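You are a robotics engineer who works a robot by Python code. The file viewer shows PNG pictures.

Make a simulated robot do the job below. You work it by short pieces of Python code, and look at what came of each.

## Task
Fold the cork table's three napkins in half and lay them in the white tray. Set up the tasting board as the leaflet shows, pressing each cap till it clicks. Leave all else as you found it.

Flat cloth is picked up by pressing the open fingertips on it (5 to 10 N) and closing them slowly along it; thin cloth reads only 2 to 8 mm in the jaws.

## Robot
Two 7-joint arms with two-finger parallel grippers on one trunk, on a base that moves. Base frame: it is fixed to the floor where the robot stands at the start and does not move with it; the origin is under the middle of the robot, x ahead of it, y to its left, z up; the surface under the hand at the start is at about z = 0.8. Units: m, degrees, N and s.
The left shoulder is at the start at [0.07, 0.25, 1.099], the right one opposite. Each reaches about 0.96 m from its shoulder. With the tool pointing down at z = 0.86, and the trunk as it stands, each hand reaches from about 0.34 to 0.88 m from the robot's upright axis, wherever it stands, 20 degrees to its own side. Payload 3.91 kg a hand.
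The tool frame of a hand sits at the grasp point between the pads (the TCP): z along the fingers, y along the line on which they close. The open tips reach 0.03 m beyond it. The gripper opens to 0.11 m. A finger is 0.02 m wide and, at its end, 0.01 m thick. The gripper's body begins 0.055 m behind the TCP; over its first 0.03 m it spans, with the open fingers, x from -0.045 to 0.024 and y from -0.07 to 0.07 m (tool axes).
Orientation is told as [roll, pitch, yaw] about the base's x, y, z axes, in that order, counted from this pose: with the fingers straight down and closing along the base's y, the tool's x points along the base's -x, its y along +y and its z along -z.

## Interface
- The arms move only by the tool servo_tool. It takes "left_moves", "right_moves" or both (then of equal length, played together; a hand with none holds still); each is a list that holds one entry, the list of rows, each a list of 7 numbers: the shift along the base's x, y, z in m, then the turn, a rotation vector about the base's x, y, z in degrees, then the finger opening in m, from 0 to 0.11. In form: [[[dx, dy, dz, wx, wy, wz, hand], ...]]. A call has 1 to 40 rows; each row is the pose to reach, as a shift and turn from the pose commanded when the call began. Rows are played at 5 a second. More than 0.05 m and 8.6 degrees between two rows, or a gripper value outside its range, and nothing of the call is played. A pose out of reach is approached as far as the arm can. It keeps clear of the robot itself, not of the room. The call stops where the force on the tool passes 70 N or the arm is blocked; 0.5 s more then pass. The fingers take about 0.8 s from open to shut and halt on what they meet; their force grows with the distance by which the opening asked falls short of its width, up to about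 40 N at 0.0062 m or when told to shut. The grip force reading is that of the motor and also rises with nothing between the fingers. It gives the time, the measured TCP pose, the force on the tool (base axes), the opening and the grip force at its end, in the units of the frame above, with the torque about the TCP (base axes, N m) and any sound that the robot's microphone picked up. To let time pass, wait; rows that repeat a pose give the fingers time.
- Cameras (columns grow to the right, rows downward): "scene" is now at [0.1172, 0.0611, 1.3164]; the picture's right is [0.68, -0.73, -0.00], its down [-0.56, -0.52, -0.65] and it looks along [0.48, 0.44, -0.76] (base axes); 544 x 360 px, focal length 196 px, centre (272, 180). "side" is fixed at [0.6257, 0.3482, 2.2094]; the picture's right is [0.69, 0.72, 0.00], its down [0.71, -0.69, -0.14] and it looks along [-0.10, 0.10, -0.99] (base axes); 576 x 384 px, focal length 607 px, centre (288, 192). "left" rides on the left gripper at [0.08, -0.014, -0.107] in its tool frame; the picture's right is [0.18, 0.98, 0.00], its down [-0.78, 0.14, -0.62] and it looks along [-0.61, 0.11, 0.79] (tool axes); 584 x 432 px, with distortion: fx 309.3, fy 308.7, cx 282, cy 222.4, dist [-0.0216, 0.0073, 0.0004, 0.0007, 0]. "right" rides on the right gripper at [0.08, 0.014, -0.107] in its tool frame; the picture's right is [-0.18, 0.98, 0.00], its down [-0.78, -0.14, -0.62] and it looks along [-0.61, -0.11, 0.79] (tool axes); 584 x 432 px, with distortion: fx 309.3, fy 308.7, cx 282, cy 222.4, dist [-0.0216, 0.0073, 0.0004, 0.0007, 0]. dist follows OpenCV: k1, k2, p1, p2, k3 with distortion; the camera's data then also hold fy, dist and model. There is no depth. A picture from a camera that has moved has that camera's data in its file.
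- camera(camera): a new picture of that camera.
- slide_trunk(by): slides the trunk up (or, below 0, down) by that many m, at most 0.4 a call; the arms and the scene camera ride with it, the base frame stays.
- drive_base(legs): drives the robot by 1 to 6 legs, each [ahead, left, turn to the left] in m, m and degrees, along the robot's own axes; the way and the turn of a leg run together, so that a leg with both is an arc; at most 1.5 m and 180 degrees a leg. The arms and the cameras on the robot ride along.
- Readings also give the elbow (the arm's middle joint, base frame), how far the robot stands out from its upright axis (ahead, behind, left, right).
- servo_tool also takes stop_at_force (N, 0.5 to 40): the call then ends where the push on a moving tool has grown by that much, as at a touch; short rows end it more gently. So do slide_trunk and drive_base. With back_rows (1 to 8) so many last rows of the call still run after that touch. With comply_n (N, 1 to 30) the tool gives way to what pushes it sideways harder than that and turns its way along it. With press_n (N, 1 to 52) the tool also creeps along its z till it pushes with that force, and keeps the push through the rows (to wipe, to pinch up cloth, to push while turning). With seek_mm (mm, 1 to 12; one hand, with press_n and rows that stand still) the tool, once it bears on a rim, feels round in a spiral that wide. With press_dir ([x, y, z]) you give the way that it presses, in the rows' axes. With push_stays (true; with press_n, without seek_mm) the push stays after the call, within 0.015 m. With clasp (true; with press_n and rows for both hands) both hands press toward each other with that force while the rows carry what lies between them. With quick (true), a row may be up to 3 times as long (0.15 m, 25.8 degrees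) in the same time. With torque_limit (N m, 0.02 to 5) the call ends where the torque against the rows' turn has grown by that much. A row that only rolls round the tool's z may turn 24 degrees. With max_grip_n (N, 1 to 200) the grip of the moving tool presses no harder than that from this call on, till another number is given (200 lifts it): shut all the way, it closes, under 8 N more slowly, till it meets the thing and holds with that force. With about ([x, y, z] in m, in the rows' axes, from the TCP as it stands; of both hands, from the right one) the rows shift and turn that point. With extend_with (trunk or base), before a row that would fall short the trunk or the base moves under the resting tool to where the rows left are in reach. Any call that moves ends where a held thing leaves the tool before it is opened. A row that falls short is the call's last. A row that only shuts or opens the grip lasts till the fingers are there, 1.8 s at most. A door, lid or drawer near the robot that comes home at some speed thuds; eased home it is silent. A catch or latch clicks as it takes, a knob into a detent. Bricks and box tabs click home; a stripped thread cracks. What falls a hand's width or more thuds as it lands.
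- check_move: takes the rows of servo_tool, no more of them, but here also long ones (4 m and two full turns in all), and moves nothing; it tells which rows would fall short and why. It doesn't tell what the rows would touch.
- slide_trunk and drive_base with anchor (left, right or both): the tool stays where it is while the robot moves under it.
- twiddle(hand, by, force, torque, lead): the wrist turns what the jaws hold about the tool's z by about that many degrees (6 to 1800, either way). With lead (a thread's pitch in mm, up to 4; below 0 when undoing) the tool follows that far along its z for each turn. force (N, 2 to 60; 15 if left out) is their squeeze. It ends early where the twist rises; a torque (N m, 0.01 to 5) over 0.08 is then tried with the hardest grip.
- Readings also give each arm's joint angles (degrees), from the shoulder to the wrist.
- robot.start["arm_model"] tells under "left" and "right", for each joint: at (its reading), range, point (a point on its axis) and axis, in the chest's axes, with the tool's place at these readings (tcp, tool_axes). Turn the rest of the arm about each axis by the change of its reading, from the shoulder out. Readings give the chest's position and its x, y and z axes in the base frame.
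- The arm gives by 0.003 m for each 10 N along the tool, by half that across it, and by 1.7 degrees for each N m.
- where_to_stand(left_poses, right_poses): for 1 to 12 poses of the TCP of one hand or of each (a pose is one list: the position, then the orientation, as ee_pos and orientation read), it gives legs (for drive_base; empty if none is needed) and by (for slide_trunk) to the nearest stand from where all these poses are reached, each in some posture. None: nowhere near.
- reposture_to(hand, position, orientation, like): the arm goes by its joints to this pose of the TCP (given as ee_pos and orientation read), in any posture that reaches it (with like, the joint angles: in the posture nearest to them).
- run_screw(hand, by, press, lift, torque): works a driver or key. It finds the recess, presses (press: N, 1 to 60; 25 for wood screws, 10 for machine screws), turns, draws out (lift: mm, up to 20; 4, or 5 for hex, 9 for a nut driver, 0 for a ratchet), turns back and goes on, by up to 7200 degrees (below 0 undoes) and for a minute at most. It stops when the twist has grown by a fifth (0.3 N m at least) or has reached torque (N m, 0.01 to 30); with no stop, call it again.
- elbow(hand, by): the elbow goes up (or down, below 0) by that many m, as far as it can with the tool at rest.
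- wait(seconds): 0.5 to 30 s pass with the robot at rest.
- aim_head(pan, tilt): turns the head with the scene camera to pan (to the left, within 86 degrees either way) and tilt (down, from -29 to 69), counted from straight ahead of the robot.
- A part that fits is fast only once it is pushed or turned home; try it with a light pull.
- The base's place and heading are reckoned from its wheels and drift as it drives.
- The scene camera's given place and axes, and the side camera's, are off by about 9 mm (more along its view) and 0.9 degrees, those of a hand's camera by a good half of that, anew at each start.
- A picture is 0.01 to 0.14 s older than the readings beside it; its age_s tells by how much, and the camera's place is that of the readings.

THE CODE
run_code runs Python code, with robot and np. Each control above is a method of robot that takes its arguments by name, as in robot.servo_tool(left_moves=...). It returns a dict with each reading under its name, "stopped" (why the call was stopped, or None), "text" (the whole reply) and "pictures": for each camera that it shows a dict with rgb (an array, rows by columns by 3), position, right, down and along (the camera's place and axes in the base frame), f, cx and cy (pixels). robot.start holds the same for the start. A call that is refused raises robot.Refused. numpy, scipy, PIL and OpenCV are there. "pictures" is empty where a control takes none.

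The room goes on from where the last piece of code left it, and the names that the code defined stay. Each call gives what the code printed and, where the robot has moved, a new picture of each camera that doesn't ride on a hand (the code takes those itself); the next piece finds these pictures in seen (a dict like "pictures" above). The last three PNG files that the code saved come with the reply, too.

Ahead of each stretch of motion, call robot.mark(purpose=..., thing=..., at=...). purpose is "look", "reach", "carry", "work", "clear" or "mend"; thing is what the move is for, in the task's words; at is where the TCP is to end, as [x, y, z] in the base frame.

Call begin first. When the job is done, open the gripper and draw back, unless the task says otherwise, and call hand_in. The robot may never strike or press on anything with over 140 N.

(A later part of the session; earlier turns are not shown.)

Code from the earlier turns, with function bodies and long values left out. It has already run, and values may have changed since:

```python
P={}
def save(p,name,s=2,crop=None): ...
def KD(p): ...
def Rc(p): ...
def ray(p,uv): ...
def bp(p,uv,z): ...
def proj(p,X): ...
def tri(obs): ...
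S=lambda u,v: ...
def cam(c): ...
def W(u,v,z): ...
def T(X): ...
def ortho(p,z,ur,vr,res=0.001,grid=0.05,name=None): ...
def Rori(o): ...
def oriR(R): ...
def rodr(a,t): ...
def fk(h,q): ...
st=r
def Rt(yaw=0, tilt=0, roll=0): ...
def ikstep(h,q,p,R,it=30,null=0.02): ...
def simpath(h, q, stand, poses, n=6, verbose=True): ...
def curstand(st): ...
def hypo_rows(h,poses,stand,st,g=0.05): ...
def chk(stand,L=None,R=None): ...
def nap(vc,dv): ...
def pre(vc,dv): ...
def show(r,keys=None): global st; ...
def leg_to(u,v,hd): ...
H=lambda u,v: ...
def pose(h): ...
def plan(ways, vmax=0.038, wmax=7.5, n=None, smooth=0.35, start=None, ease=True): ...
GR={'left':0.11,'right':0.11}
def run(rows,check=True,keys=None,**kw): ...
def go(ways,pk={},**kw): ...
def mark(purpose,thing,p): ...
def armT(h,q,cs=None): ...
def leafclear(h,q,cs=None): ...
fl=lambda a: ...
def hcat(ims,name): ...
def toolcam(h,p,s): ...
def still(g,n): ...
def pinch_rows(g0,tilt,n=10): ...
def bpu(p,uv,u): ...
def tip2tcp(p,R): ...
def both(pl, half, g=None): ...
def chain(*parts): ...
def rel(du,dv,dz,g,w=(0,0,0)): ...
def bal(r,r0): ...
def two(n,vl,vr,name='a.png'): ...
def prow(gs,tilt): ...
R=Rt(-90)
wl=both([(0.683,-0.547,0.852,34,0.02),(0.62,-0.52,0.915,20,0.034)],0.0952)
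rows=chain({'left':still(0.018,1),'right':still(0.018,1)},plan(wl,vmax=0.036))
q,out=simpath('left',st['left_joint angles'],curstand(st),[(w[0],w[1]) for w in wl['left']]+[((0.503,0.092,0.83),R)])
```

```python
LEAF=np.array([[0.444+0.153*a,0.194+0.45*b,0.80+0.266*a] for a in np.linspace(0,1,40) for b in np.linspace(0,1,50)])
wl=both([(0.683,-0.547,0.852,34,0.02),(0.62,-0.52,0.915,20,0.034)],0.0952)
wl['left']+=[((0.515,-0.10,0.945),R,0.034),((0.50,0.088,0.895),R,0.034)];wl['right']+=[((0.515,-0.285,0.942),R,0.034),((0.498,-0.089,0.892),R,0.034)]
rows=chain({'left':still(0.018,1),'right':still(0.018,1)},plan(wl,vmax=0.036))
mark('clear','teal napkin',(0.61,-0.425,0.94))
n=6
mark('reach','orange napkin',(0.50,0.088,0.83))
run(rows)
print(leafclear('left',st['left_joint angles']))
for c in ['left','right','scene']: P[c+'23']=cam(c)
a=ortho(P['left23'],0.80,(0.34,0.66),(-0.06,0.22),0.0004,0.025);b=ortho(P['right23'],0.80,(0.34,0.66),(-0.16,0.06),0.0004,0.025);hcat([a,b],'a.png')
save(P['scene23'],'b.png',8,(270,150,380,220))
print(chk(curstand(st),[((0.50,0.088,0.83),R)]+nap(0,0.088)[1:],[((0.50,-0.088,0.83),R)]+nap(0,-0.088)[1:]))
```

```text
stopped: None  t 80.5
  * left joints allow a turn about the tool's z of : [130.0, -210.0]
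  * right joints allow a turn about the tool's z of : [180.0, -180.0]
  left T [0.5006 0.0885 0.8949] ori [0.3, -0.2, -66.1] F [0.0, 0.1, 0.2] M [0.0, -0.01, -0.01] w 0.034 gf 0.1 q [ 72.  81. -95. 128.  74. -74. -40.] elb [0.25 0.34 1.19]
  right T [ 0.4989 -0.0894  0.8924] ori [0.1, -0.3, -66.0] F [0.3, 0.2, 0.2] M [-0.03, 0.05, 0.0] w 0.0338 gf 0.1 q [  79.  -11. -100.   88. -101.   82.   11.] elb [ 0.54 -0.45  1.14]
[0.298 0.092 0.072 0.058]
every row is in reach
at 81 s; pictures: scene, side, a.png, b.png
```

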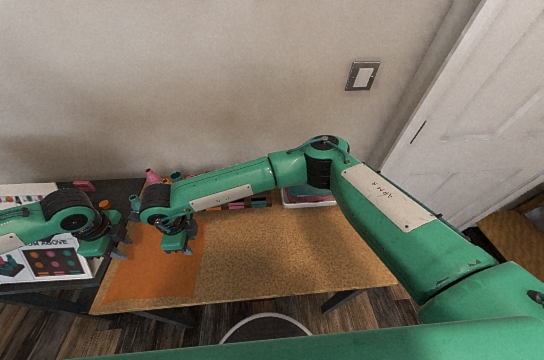

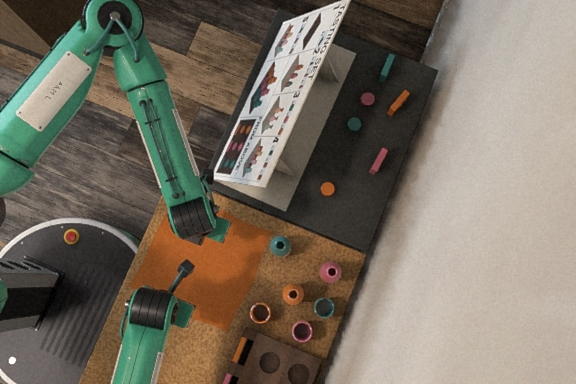

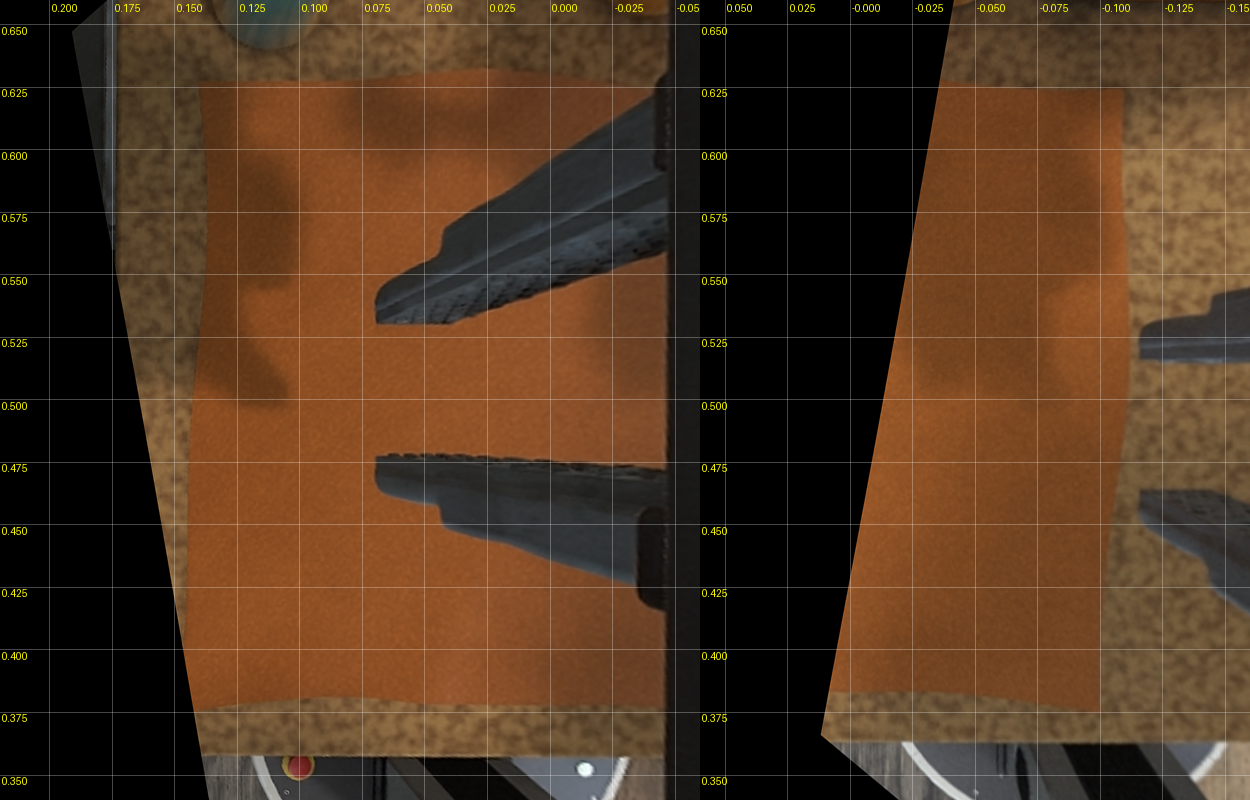

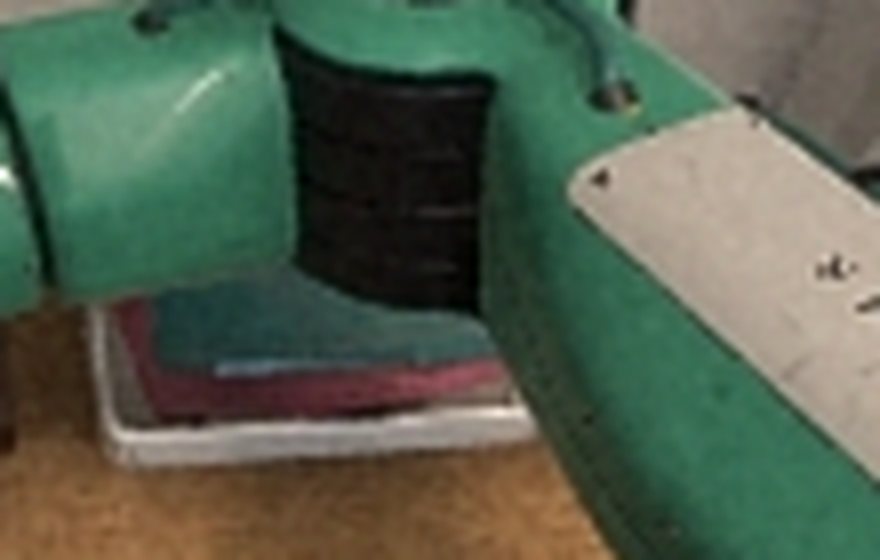

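```python
r0=go({'left':[((0.506,0.087,0.836),Rt(-90,-0.1),0.034)],'right':[((0.501,-0.088,0.833),Rt(-90,0),0.034)]})
r=run({'left':still(0.034,5),'right':still(0.034,5)},check=False,press_n=9)
bal(r,r0)
for c in ['left','right','side']: P[c+'24']=cam(c)
two('24',0.087,-0.088)
save(P['side24'],'b.png',8,(160,140,280,260))
```

```text
stopped: None  t 81.8
  * left joints allow a turn about the tool's z of : [130.0, -210.0]
  * right joints allow a turn about the tool's z of : [180.0, -180.0]
  left T [0.5057 0.0863 0.8355] ori [-0.3, 0.2, -66.1] F [-0.1, 0.2, 0.3] M [-0.04, -0.01, 0.0] w 0.034 gf 0.0 q [ 67.  77. -97. 123.  68. -68. -39.] elb [0.28 0.34 1.17]
  right T [ 0.5011 -0.0879  0.8324] ori [0.1, 0.1, -65.9] F [0.2, -0.2, -0.1] M [0.02, 0.02, 0.0] w 0.0338 gf 0.1 q [  74.  -12. -104.   84. -105.   78.    9.] elb [ 0.53 -0.45  1.11]
stopped: None  t 82.9
  * left_mean force : [0.11, 0.3, 4.51]
  * right_mean force : [1.13, -0.36, 5.76]
  * left joints allow a turn about the tool's z of : [130.0, -210.0]
  * right joints allow a turn about the tool's z of : [180.0, -180.0]
  left T [0.506  0.086  0.8302] ori [-0.1, 0.1, -66.2] F [-0.8, -0.1, 11.3] M [-0.06, -0.01, -0.02] w 0.034 gf 0.5 q [ 66.  77. -97. 122.  68. -68. -39.] elb [0.28 0.34 1.17]
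  right T [ 0.5002 -0.0876  0.8286] ori [0.3, 0.1, -65.9] F [1.7, -0.5, 10.0] M [-0.05, -0.11, 0.0] w 0.034 gf 0.2 q [  74.  -12. -105.   84. -105.   77.    9.] elb [ 0.53 -0.45  1.1 ]
left F [-0.7615  0.0107 11.    ] load centre along u 0.0013 roll -0.1
right F [ 1.2483 -0.8842 10.1   ] load centre along u 0.0052 roll 0.3
at 83 s; pictures: scene, side, a.png, b.png
```

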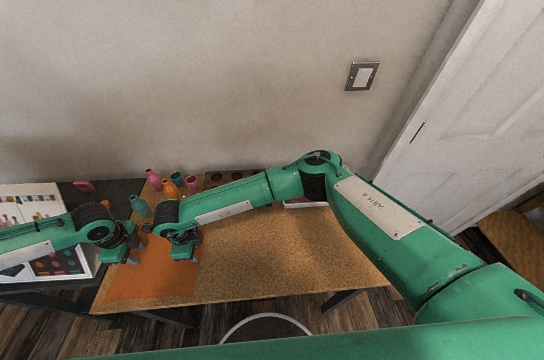

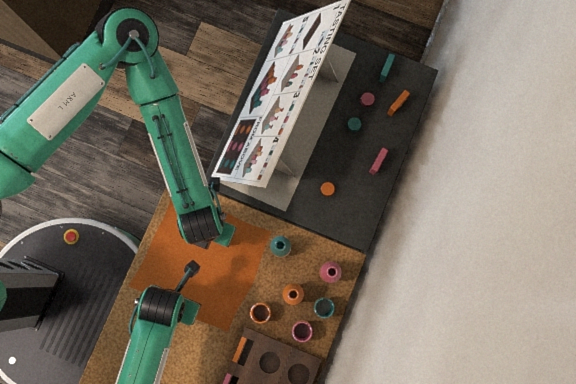

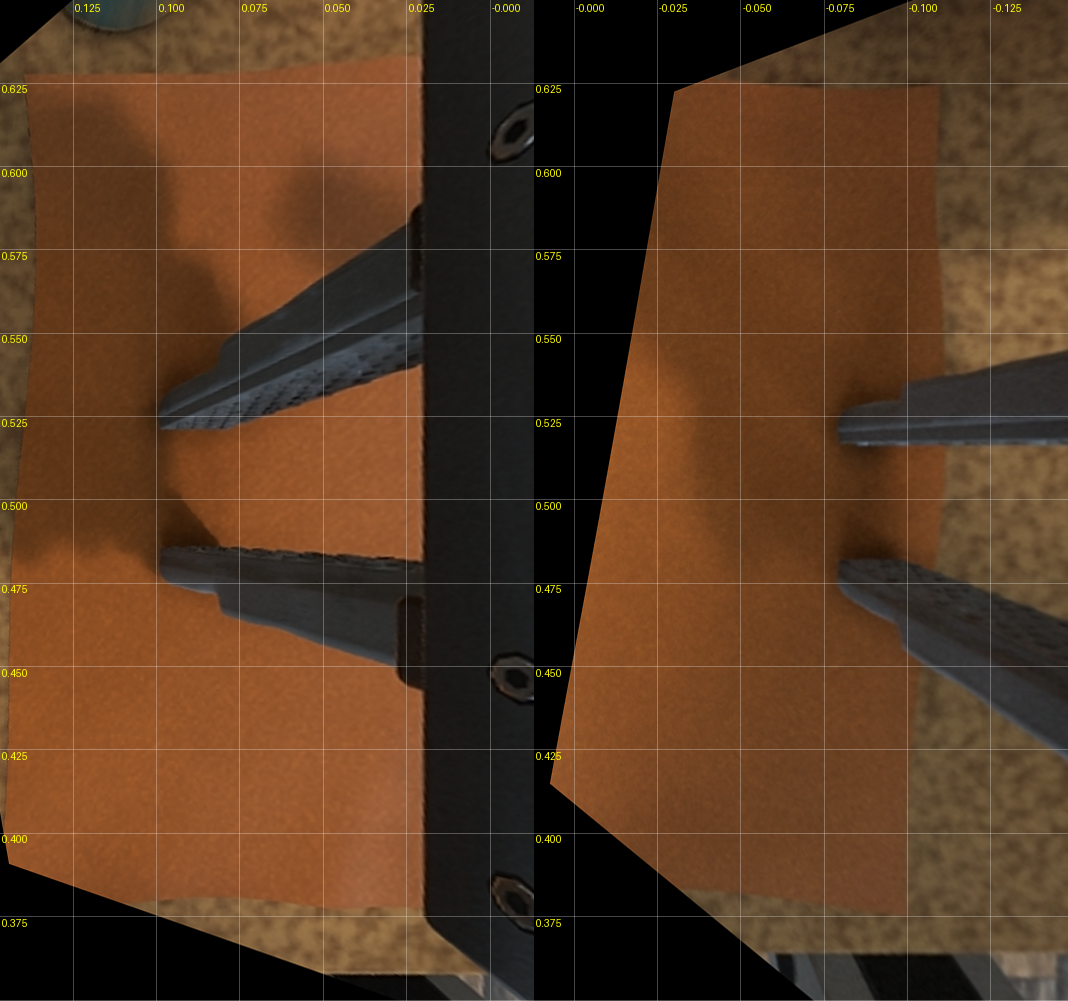

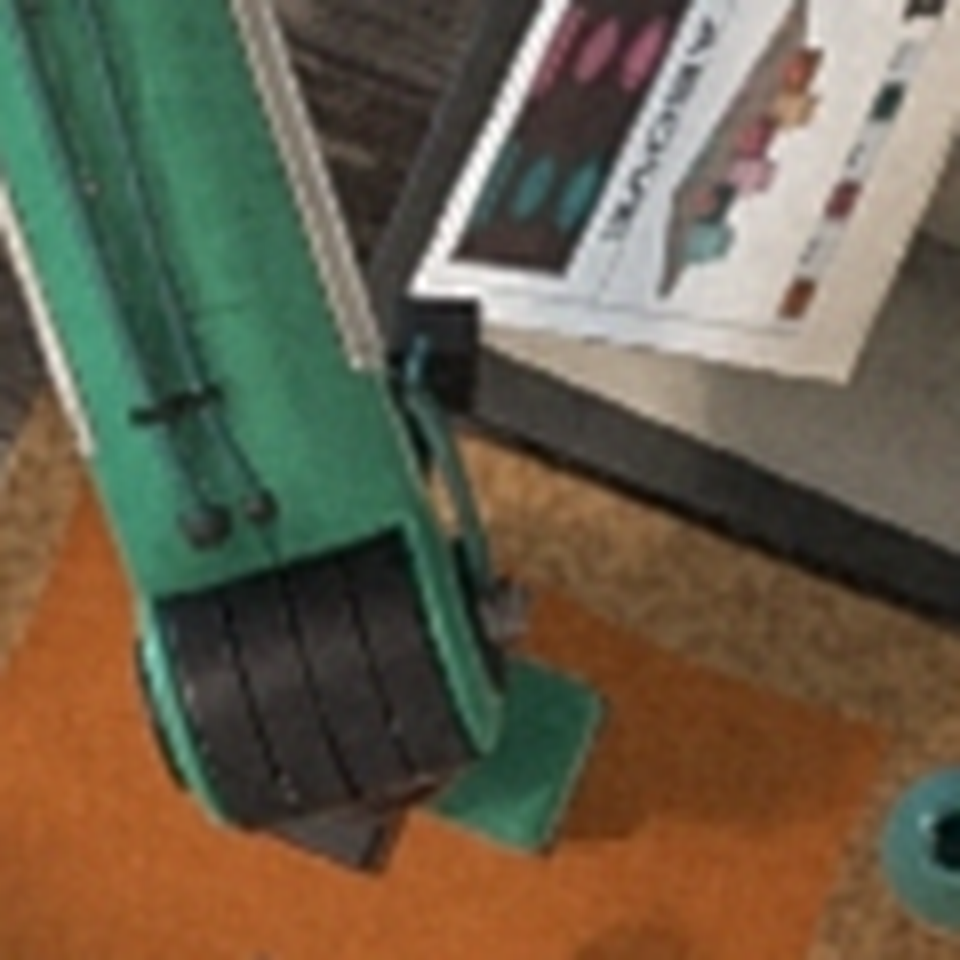

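```python
mark('work','orange napkin',(0.506,0.086,0.83))
gs=[0.034,0.029,0.024,0.019,0.013,0.007,0.0]
r=run({'left':prow(gs,0),'right':prow(gs,-0.1)},check=False,press_n=9)
for c in ['left','right']: P[c+'25']=cam(c)
two('25',0.087,-0.088)
```

```text
stopped: None  t 85.8
  * left_mean force : [-0.49, -0.33, 8.9]
  * right_mean force : [1.91, 0.2, 8.97]
  * left joints allow a turn about the tool's z of : [130.0, -210.0]
  * right joints allow a turn about the tool's z of : [180.0, -180.0]
  left T [0.5066 0.0863 0.8302] ori [-0.3, 0.0, -66.1] F [1.3, -0.2, 7.1] M [-0.03, -0.07, 0.0] w 0.0018 gf 29.4 q [ 66.  77. -97. 122.  68. -68. -39.] elb [0.28 0.34 1.17]
  right T [ 0.5016 -0.0869  0.8286] ori [0.2, -0.2, -65.9] F [2.8, 0.5, 9.5] M [-0.02, -0.06, -0.01] w 0.002 gf 35.7 q [  74.  -12. -105.   83. -105.   78.    8.] elb [ 0.53 -0.45  1.11]
at 86 s; pictures: scene, side, a.png
```

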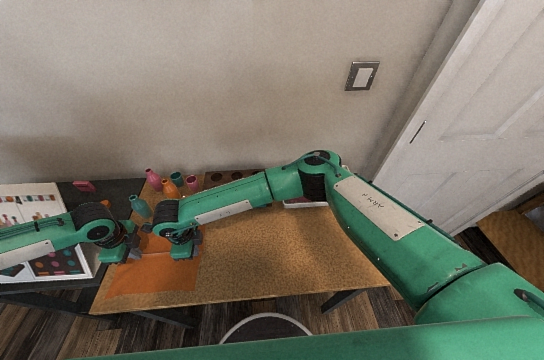

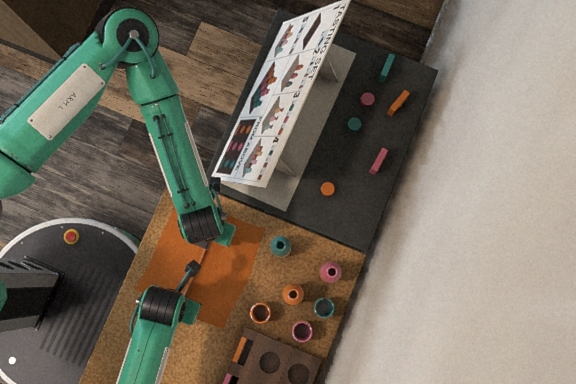

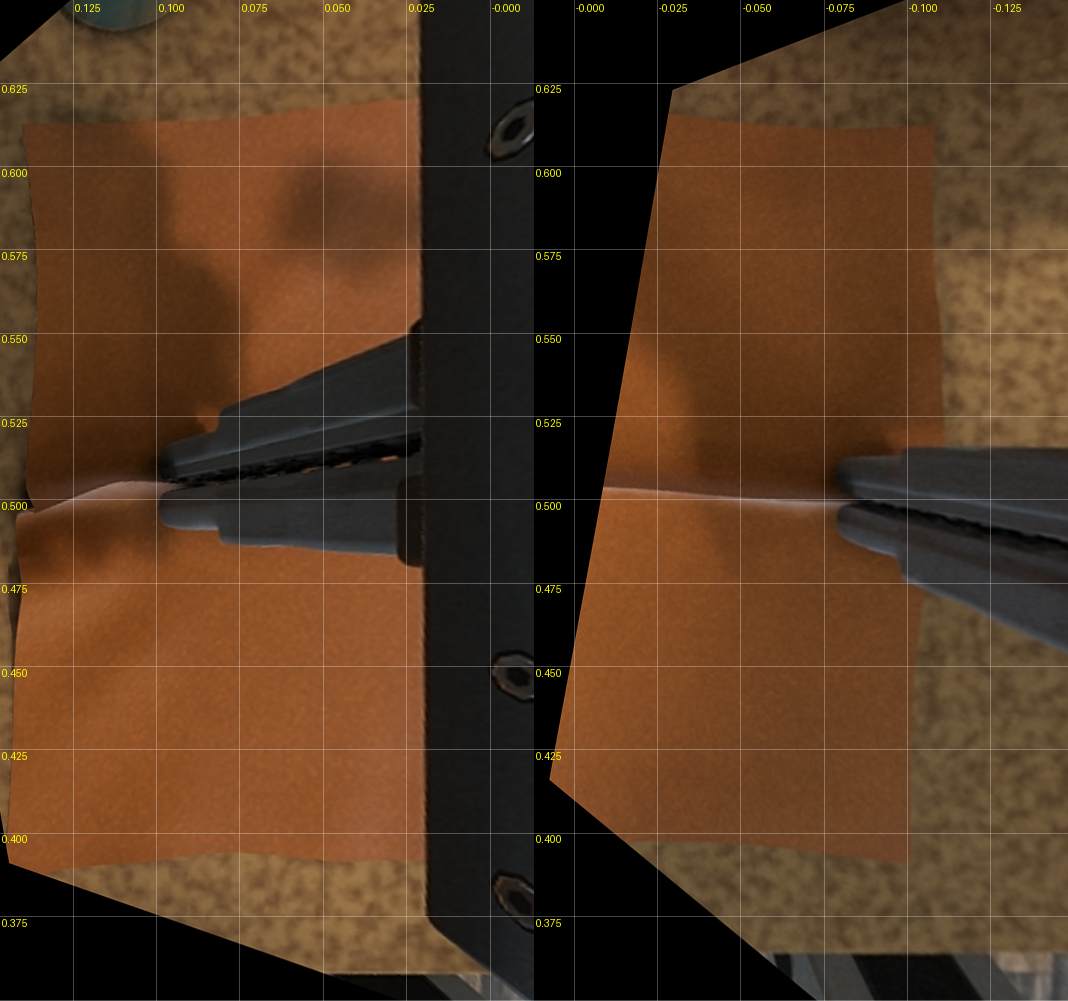

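```python
mark('work','orange napkin',(0.51,0.055,0.985))
go(both([(0.504,-0.002,0.87,0),(0.51,-0.03,0.955,0)],0.0863,0),pk=dict(vmax=0.024))
P['scene26']=cam('scene');save(P['scene26'],'b.png',6,(80,160,260,320))
if min(st[h+'_grip_width'] for h in ['left','right'])>0.001:
    mark('carry','orange napkin',tip2tcp((0.692,-0.563+0.086,0.829),Rt(-90,34)))
    go(both([(0.56,-0.36,0.968,8),(0.70,-0.545,0.97,20),(0.812,-0.563,0.95,30)],0.0855,0),pk=dict(vmax=0.034))
for c in ['left','right','scene']: P[c+'27']=cam(c)
save(P['left27'],'c.png');save(P['scene27'],'a.png',6,(230,100,410,260))
```

```text
stopped: None  t 88.0
  * left joints allow a turn about the tool's z of : [130.0, -200.0]
  * right joints allow a turn about the tool's z of : [170.0, -180.0]
  left T [0.5093 0.0571 0.9836] ori [-0.1, 0.0, -66.0] F [0.2, -0.1, -0.2] M [-0.05, -0.01, 0.0] w 0.0018 gf 29.3 q [ 77.  79. -84. 132.  84. -87. -36.] elb [0.27 0.34 1.2 ]
  right T [ 0.5096 -0.1171  0.98  ] ori [-0.2, 0.4, -66.0] F [0.2, -0.1, -0.7] M [0.07, 0.05, 0.0] w 0.002 gf 36.1 q [ 86.  -7. -93.  95. -95.  88.  11.] elb [ 0.56 -0.49  1.19]
stopped: None  t 93.8
  * left joints allow a turn about the tool's z of : [160.0, -210.0]
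  * right joints allow a turn about the tool's z of : [220.0, -130.0]
  left T [ 0.7967 -0.477   0.9776] ori [30.2, 0.0, -66.0] F [1.8, -0.1, 1.4] M [-0.04, 0.31, 0.05] w 0.0018 gf 29.1 q [ 84.  -8. -94.  62.  57. -76. -14.] elb [ 0.56 -0.13  1.18]
  right T [ 0.7967 -0.6478  0.9743] ori [29.8, -0.2, -66.1] F [0.0, -0.3, 0.5] M [0.0, 0.07, 0.01] w 0.002 gf 36.4 q [  85.   55.  -94.   95. -116.   60.  -42.] elb [ 0.4  -0.87  1.2 ]
at 94 s; pictures: scene, side, b.png, c.png, a.png
```

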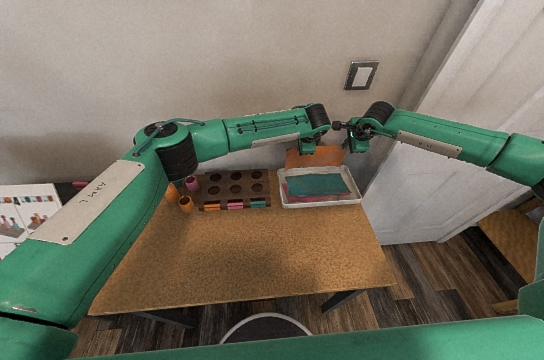

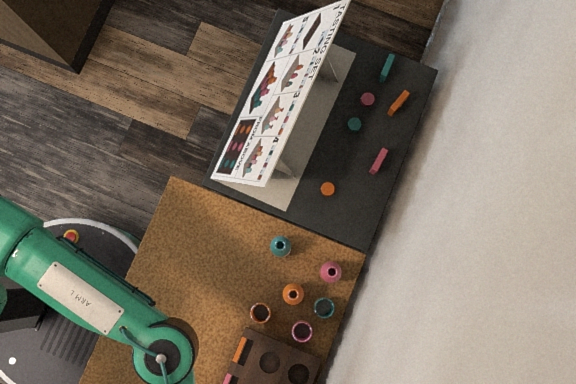

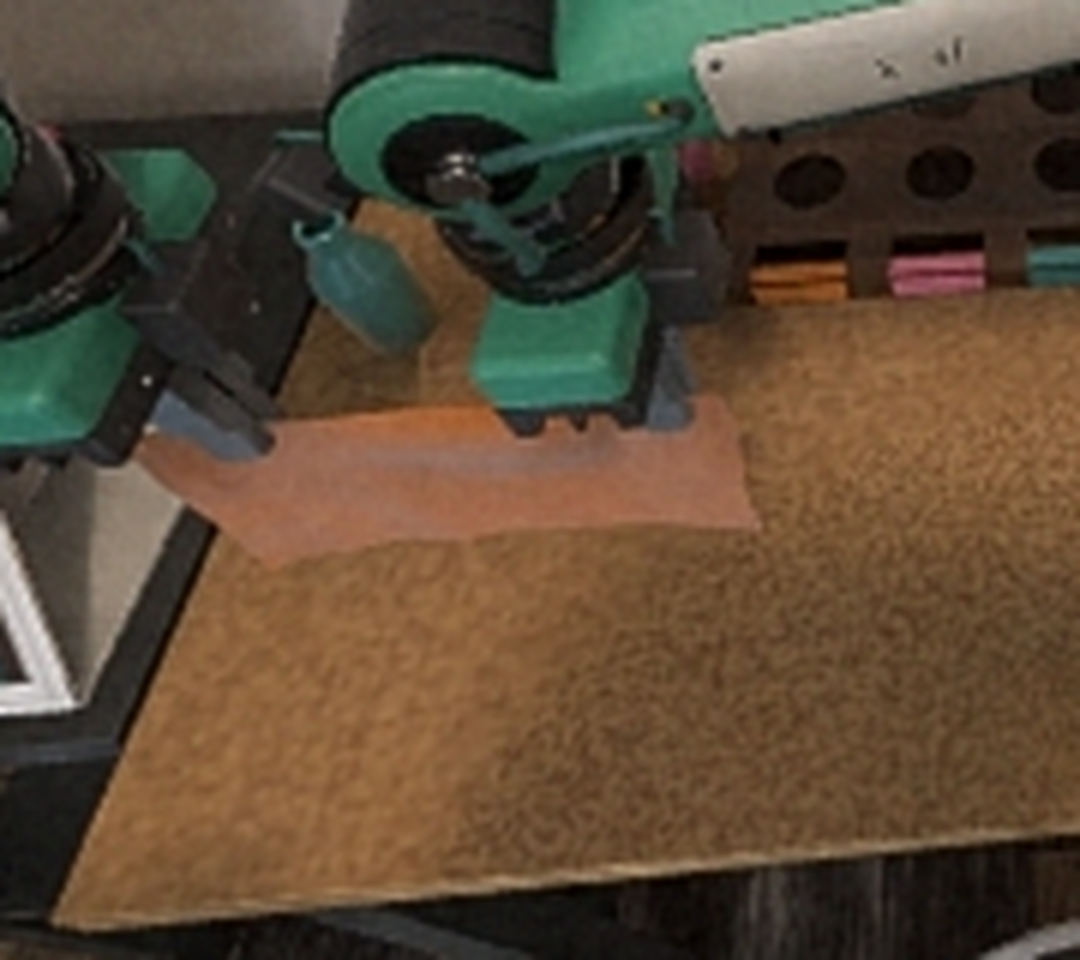

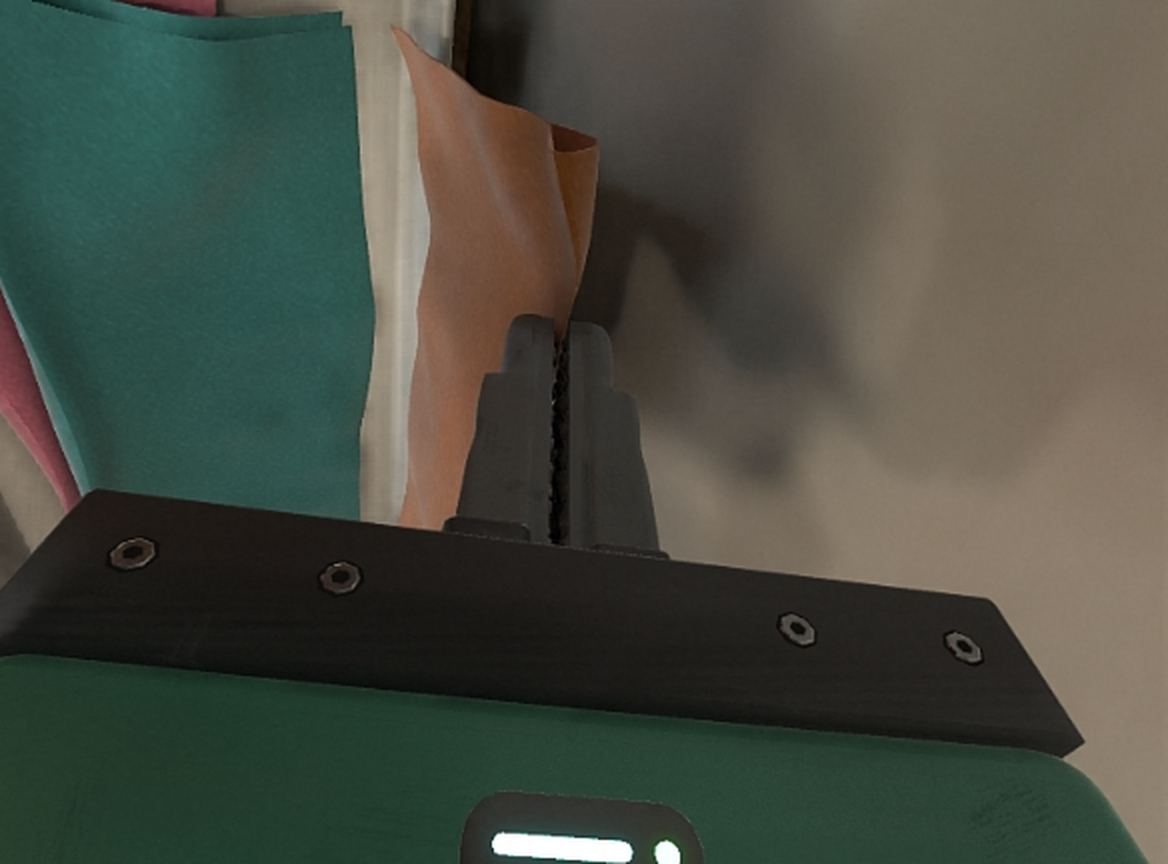

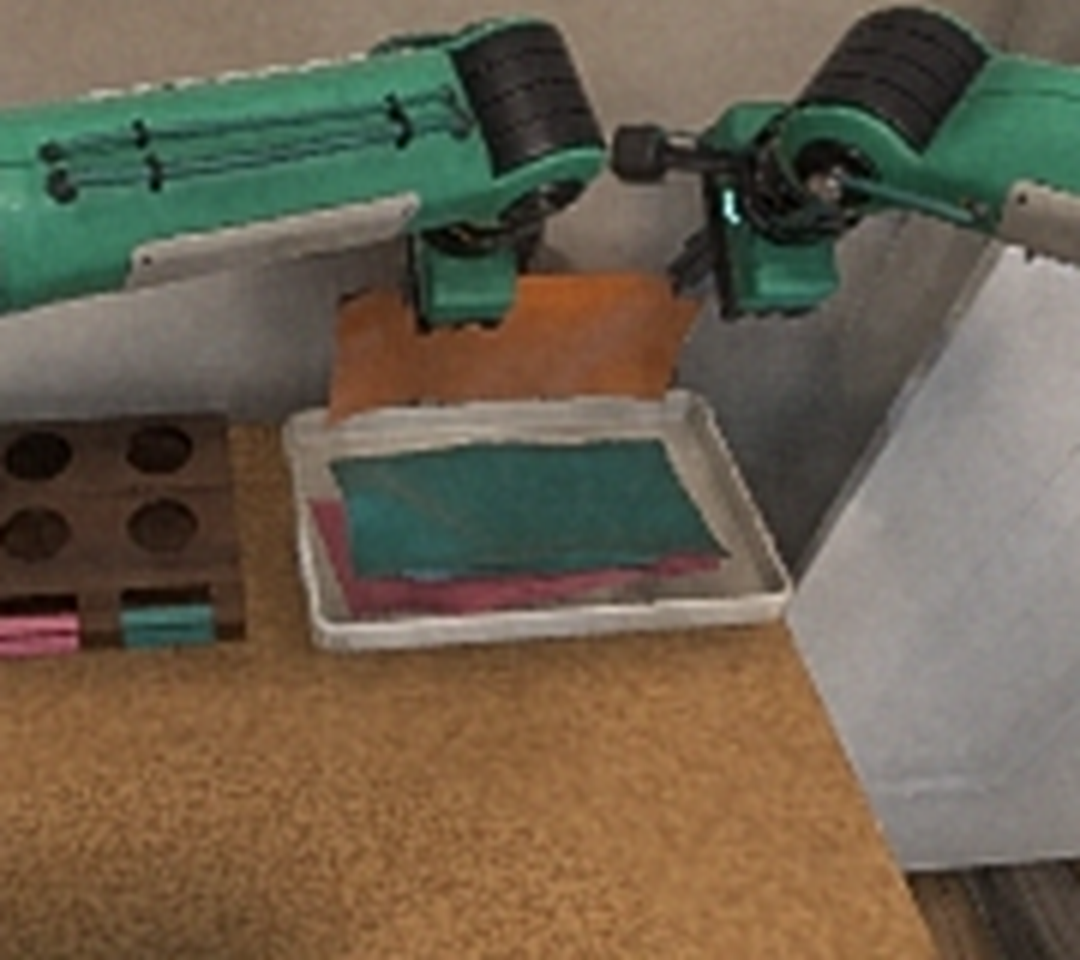

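```python
go(both([(0.803,-0.563,0.929,30),(0.742,-0.563,0.863,32),(0.694,-0.563,0.826,34)],0.0855,0),pk=dict(vmax=0.014))
for c in ['left','right','scene']: P[c+'28']=cam(c)
save(P['left28'],'b.png');save(P['right28'],'c.png')
```

```text
stopped: None  t 97.5
  * left joints allow a turn about the tool's z of : [200.0, -200.0]
  * right joints allow a turn about the tool's z of : [260.0, -180.0]
  left T [ 0.6774 -0.4777  0.8523] ori [33.6, 0.2, -66.0] F [2.0, -0.1, 1.9] M [-0.06, 0.36, 0.08] w 0.0018 gf 29.6 q [  75.   -7. -104.   79.   43.  -78.    8.] elb [ 0.55 -0.12  1.11]
  right T [ 0.6765 -0.6488  0.8499] ori [34.1, 0.2, -66.0] F [-0.1, 0.3, 0.5] M [-0.07, 0.06, -0.03] w 0.002 gf 35.7 q [  70.   64.  -99.  112. -143.   51.  -21.] elb [ 0.34 -0.9   1.15]
at 97 s; pictures: scene, side, b.png, c.png
```

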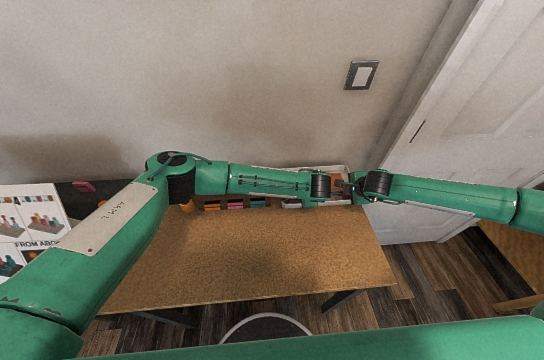

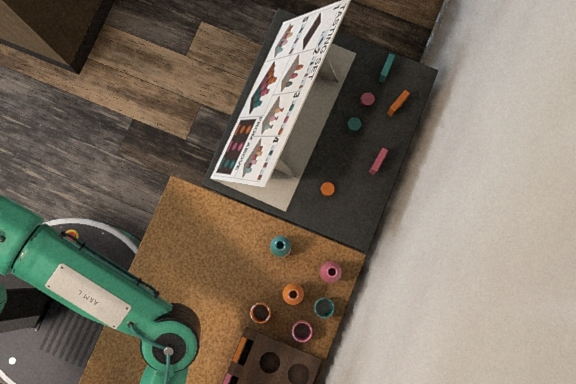

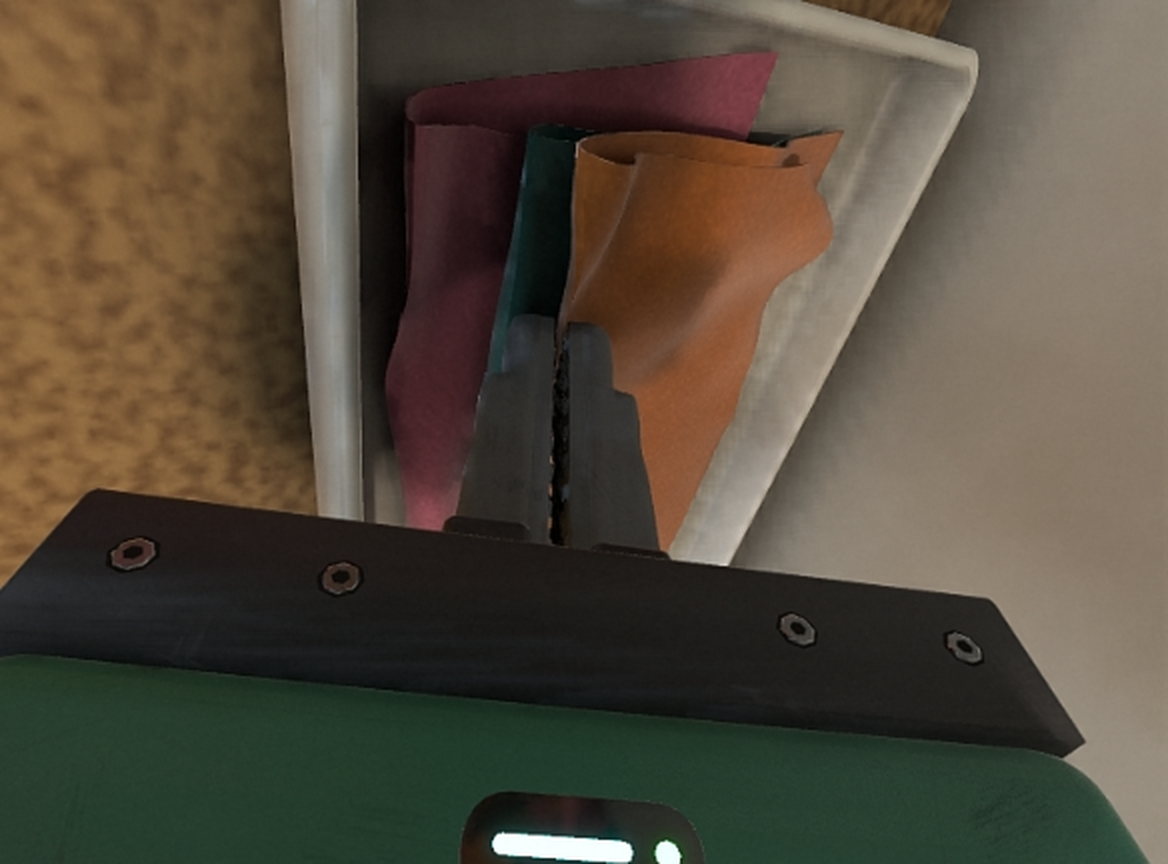

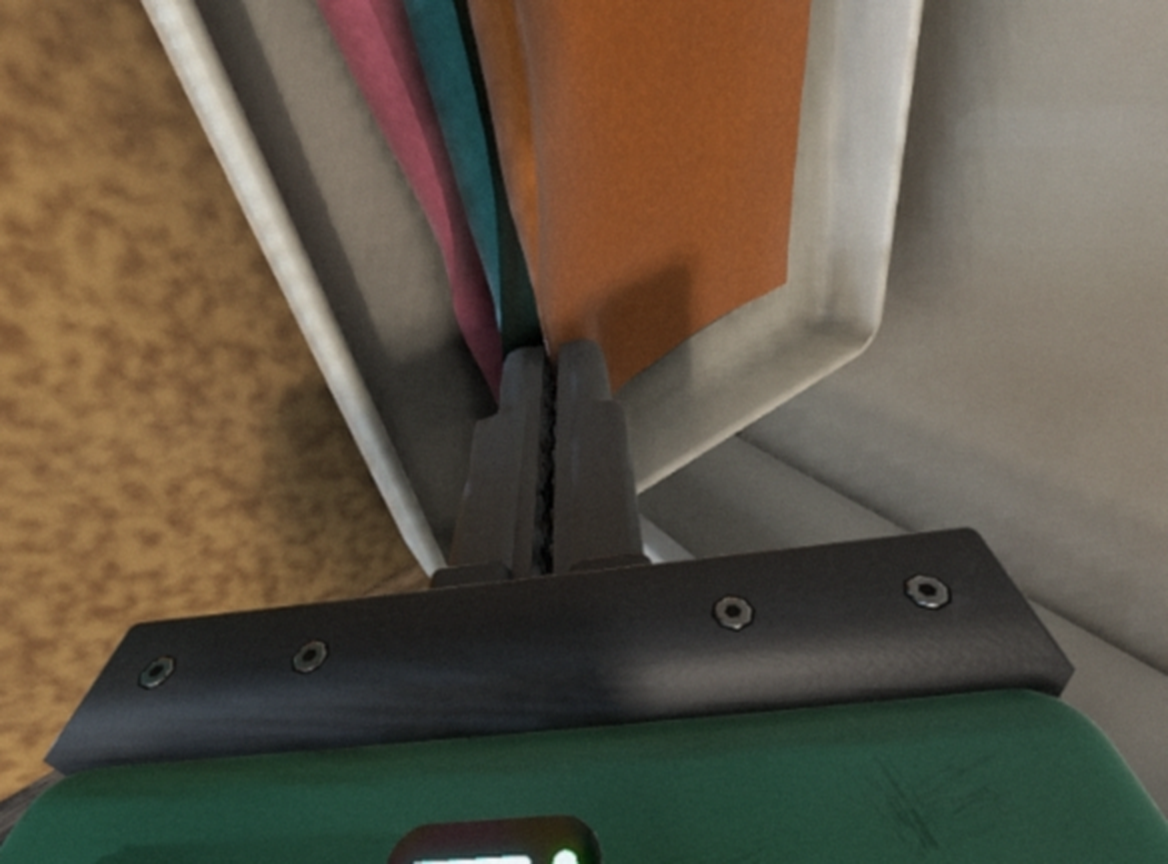

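```python
save(P['left28'],'a.png',9,(330,50,450,170))
for x in [(843,131),(792,160),(831,232),(812,168)]: print(T(bp(P['left28'],H(*x),0.812)))
```

```text
[ 0.7962 -0.4206  0.812 ]
[ 0.7768 -0.4295  0.812 ]
[ 0.8135 -0.4527  0.812 ]
[ 0.7881 -0.4316  0.812 ]
at 97 s; pictures: a.png
```

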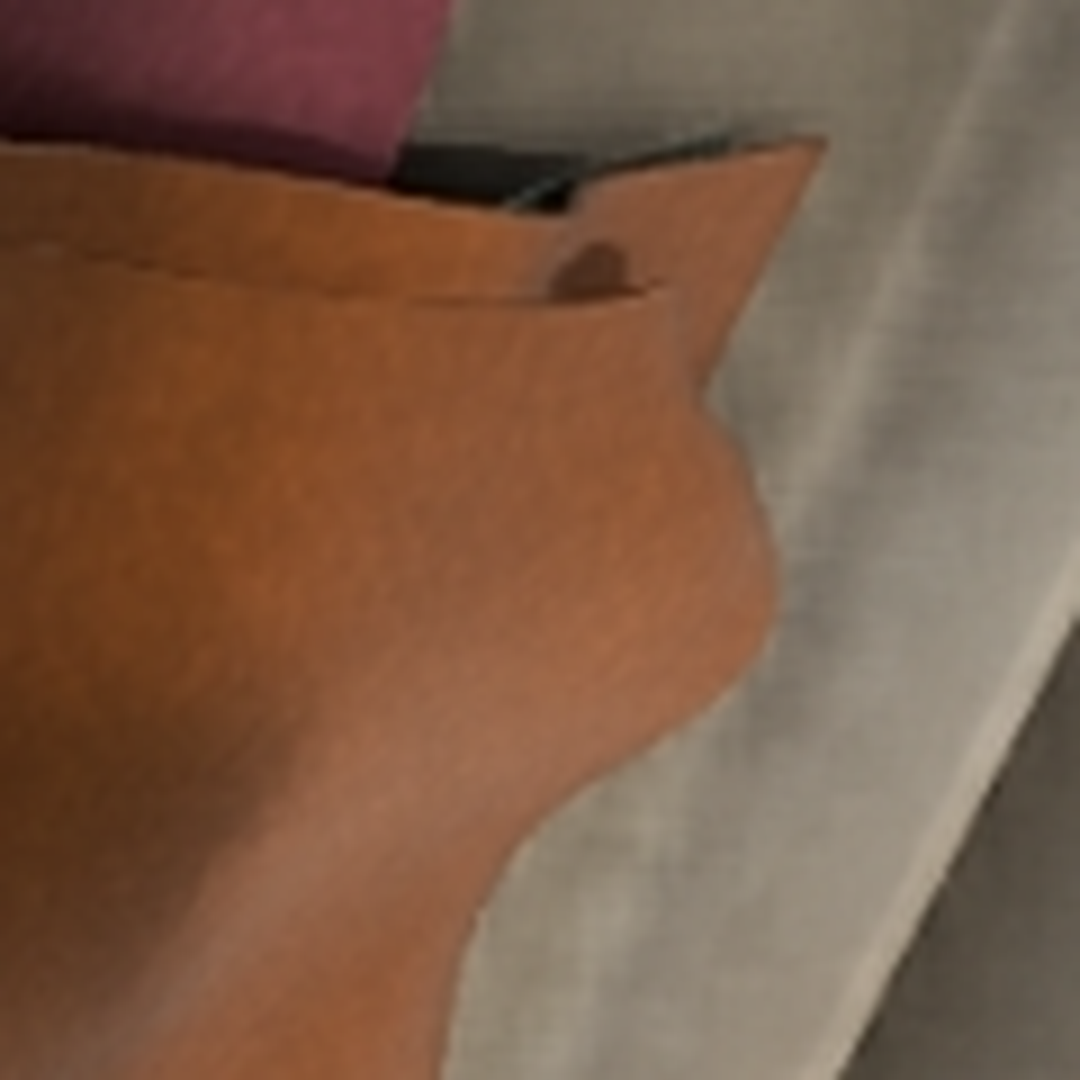

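```python
mark('clear','orange napkin',(0.61,-0.47,0.94))
GR['left']=GR['right']=0.018
run(chain({'left':still(0.018,1),'right':still(0.018,1)},plan(both([(0.682,-0.563,0.855,34,0.02),(0.635,-0.563,0.925,24,0.04)],0.0855),vmax=0.028)))
for c in ['left','right','scene']: P[c+'29']=cam(c)
a=ortho(P['left29'],0.812,(0.62,0.87),(-0.73,-0.37),0.0005);b=ortho(P['right29'],0.812,(0.62,0.87),(-0.73,-0.37),0.0005);hcat([a,b],'a.png')
save(P['left29'],'b.png');save(P['right29'],'c.png')
```

```text
stopped: None  t 99.7
  * left joints allow a turn about the tool's z of : [190.0, -200.0]
  * right joints allow a turn about the tool's z of : [210.0, -140.0]
  left T [ 0.6229 -0.4775  0.9539] ori [24.1, 0.2, -66.1] F [1.4, -0.1, 1.3] M [-0.02, 0.23, 0.03] w 0.0408 gf 0.0 q [ 81.  -5. -94.  90.  57. -89.   7.] elb [ 0.56 -0.11  1.16]
  right T [ 0.6231 -0.6481  0.9505] ori [23.8, 0.0, -66.0] F [0.0, 0.3, 0.2] M [-0.04, 0.02, -0.02] w 0.041 gf 0.0 q [  82.   71.  -96.  123. -120.   66.  -32.] elb [ 0.3  -0.92  1.2 ]
at 100 s; pictures: scene, side, a.png, b.png, c.png
```

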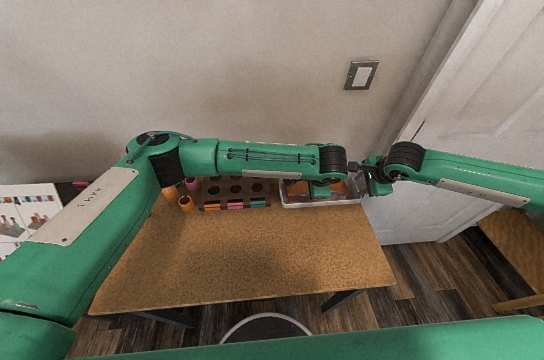

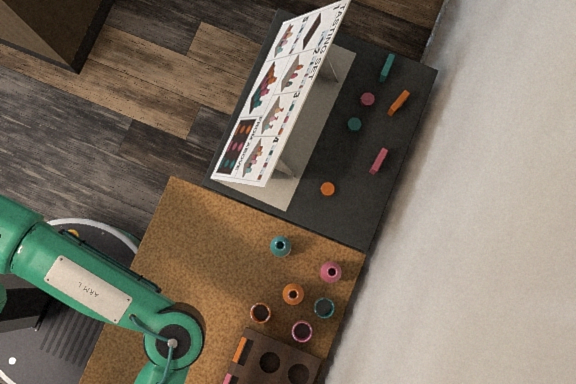

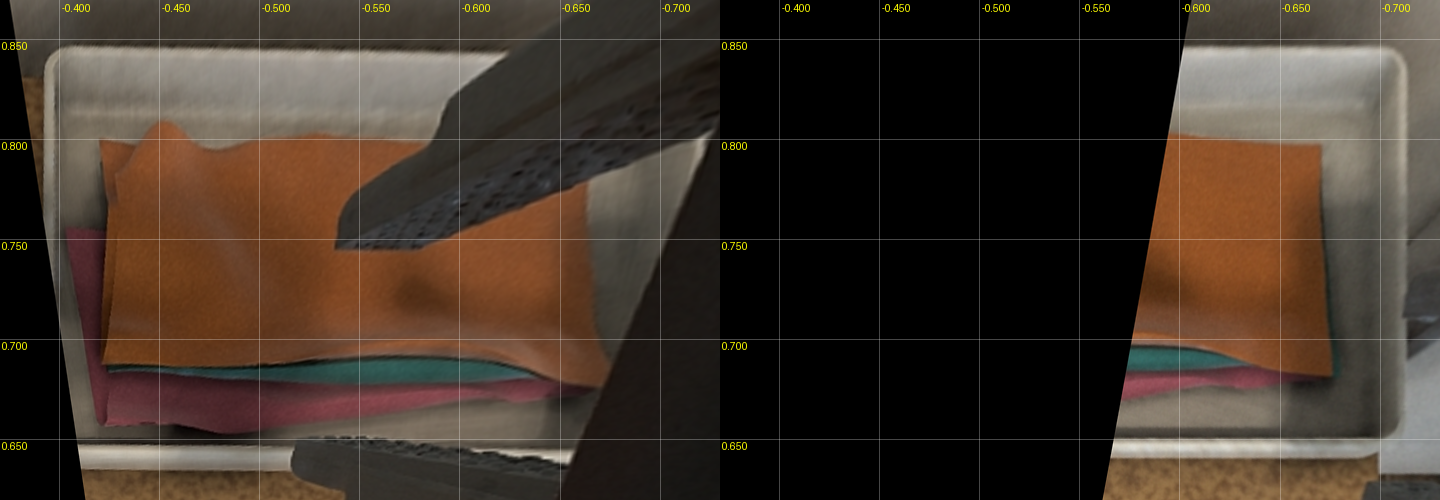

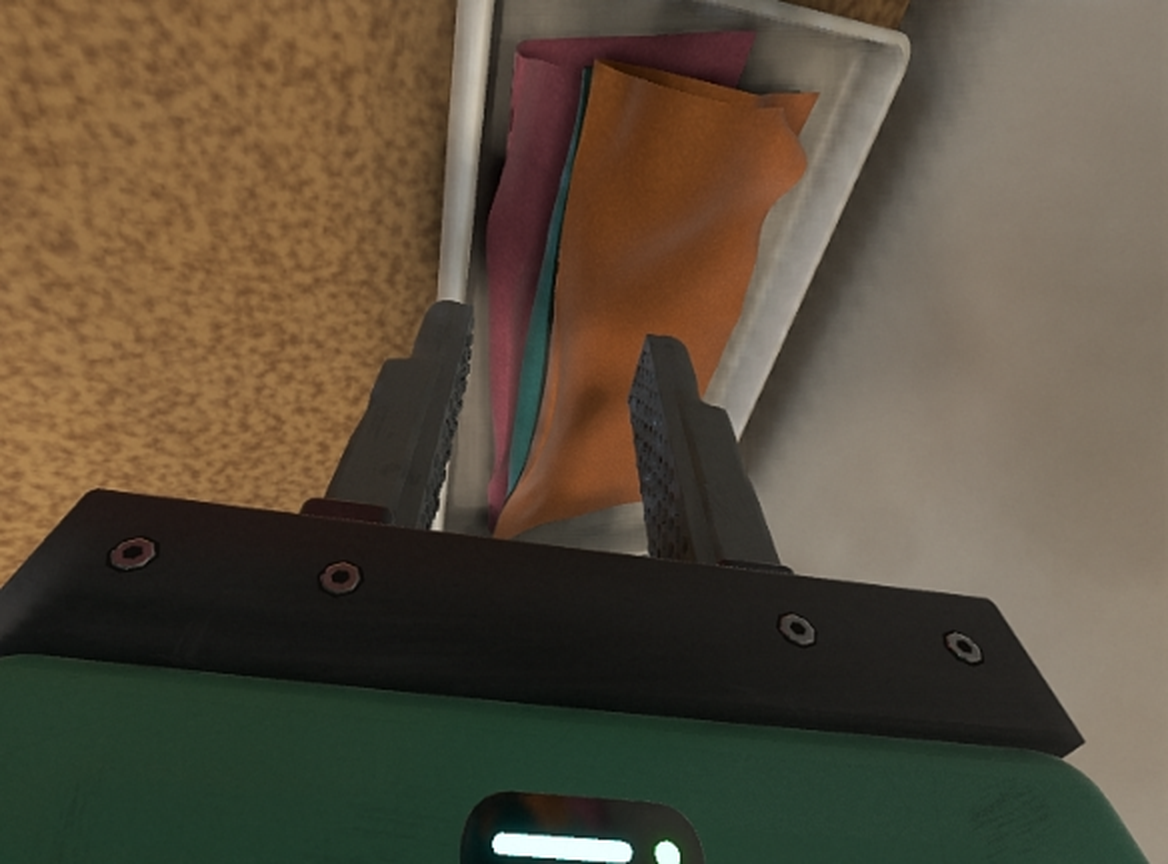

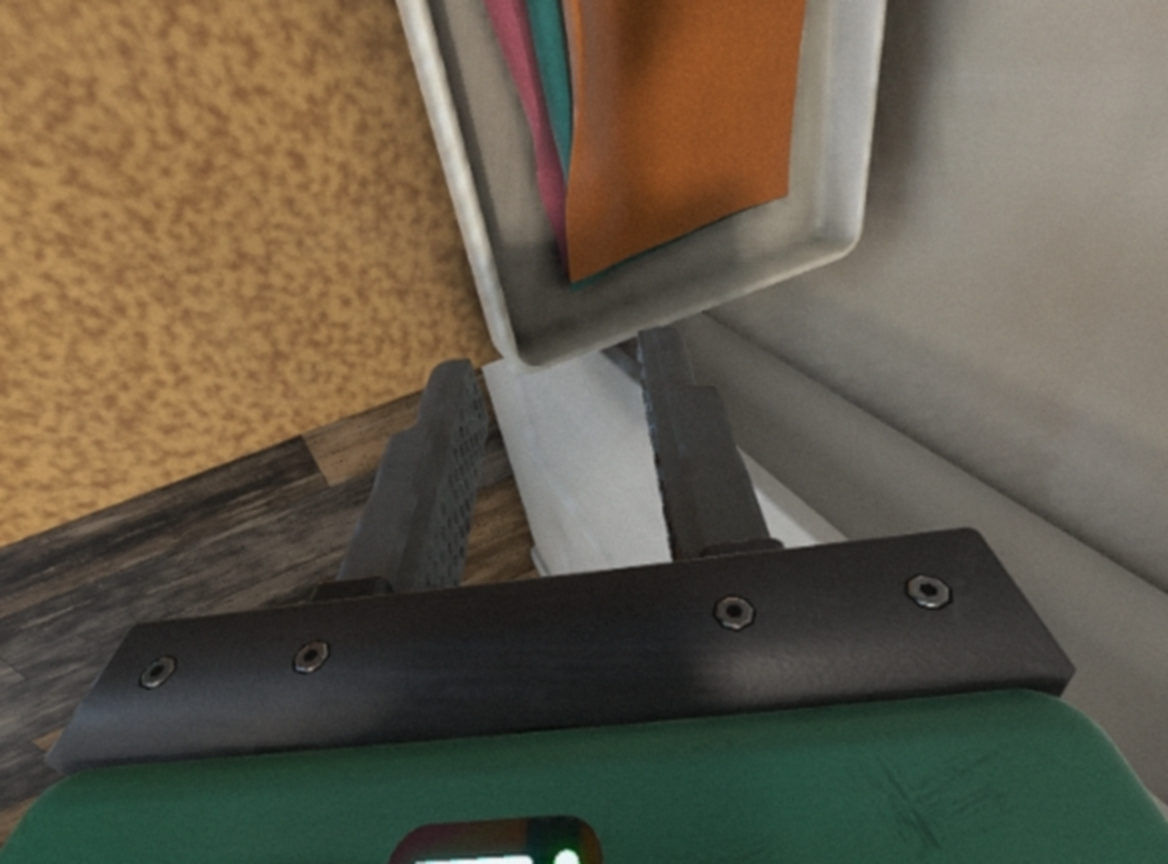

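```python
P['side29']=cam('side')
ortho(P['side29'],0.82,(0.60,0.90),(0.22,0.72),0.0004,0.025,name='a.png')
ortho(P['right3'],0.824,(0.62,0.90),(-0.38,0.20),0.0004,0.025,name='b.png')
ortho(P['left7'],0.824,(0.62,0.90),(-0.38,-0.04),0.0003,0.025,name='c.png');
```

```text
at 100 s; pictures: a.png, b.png, c.png
```

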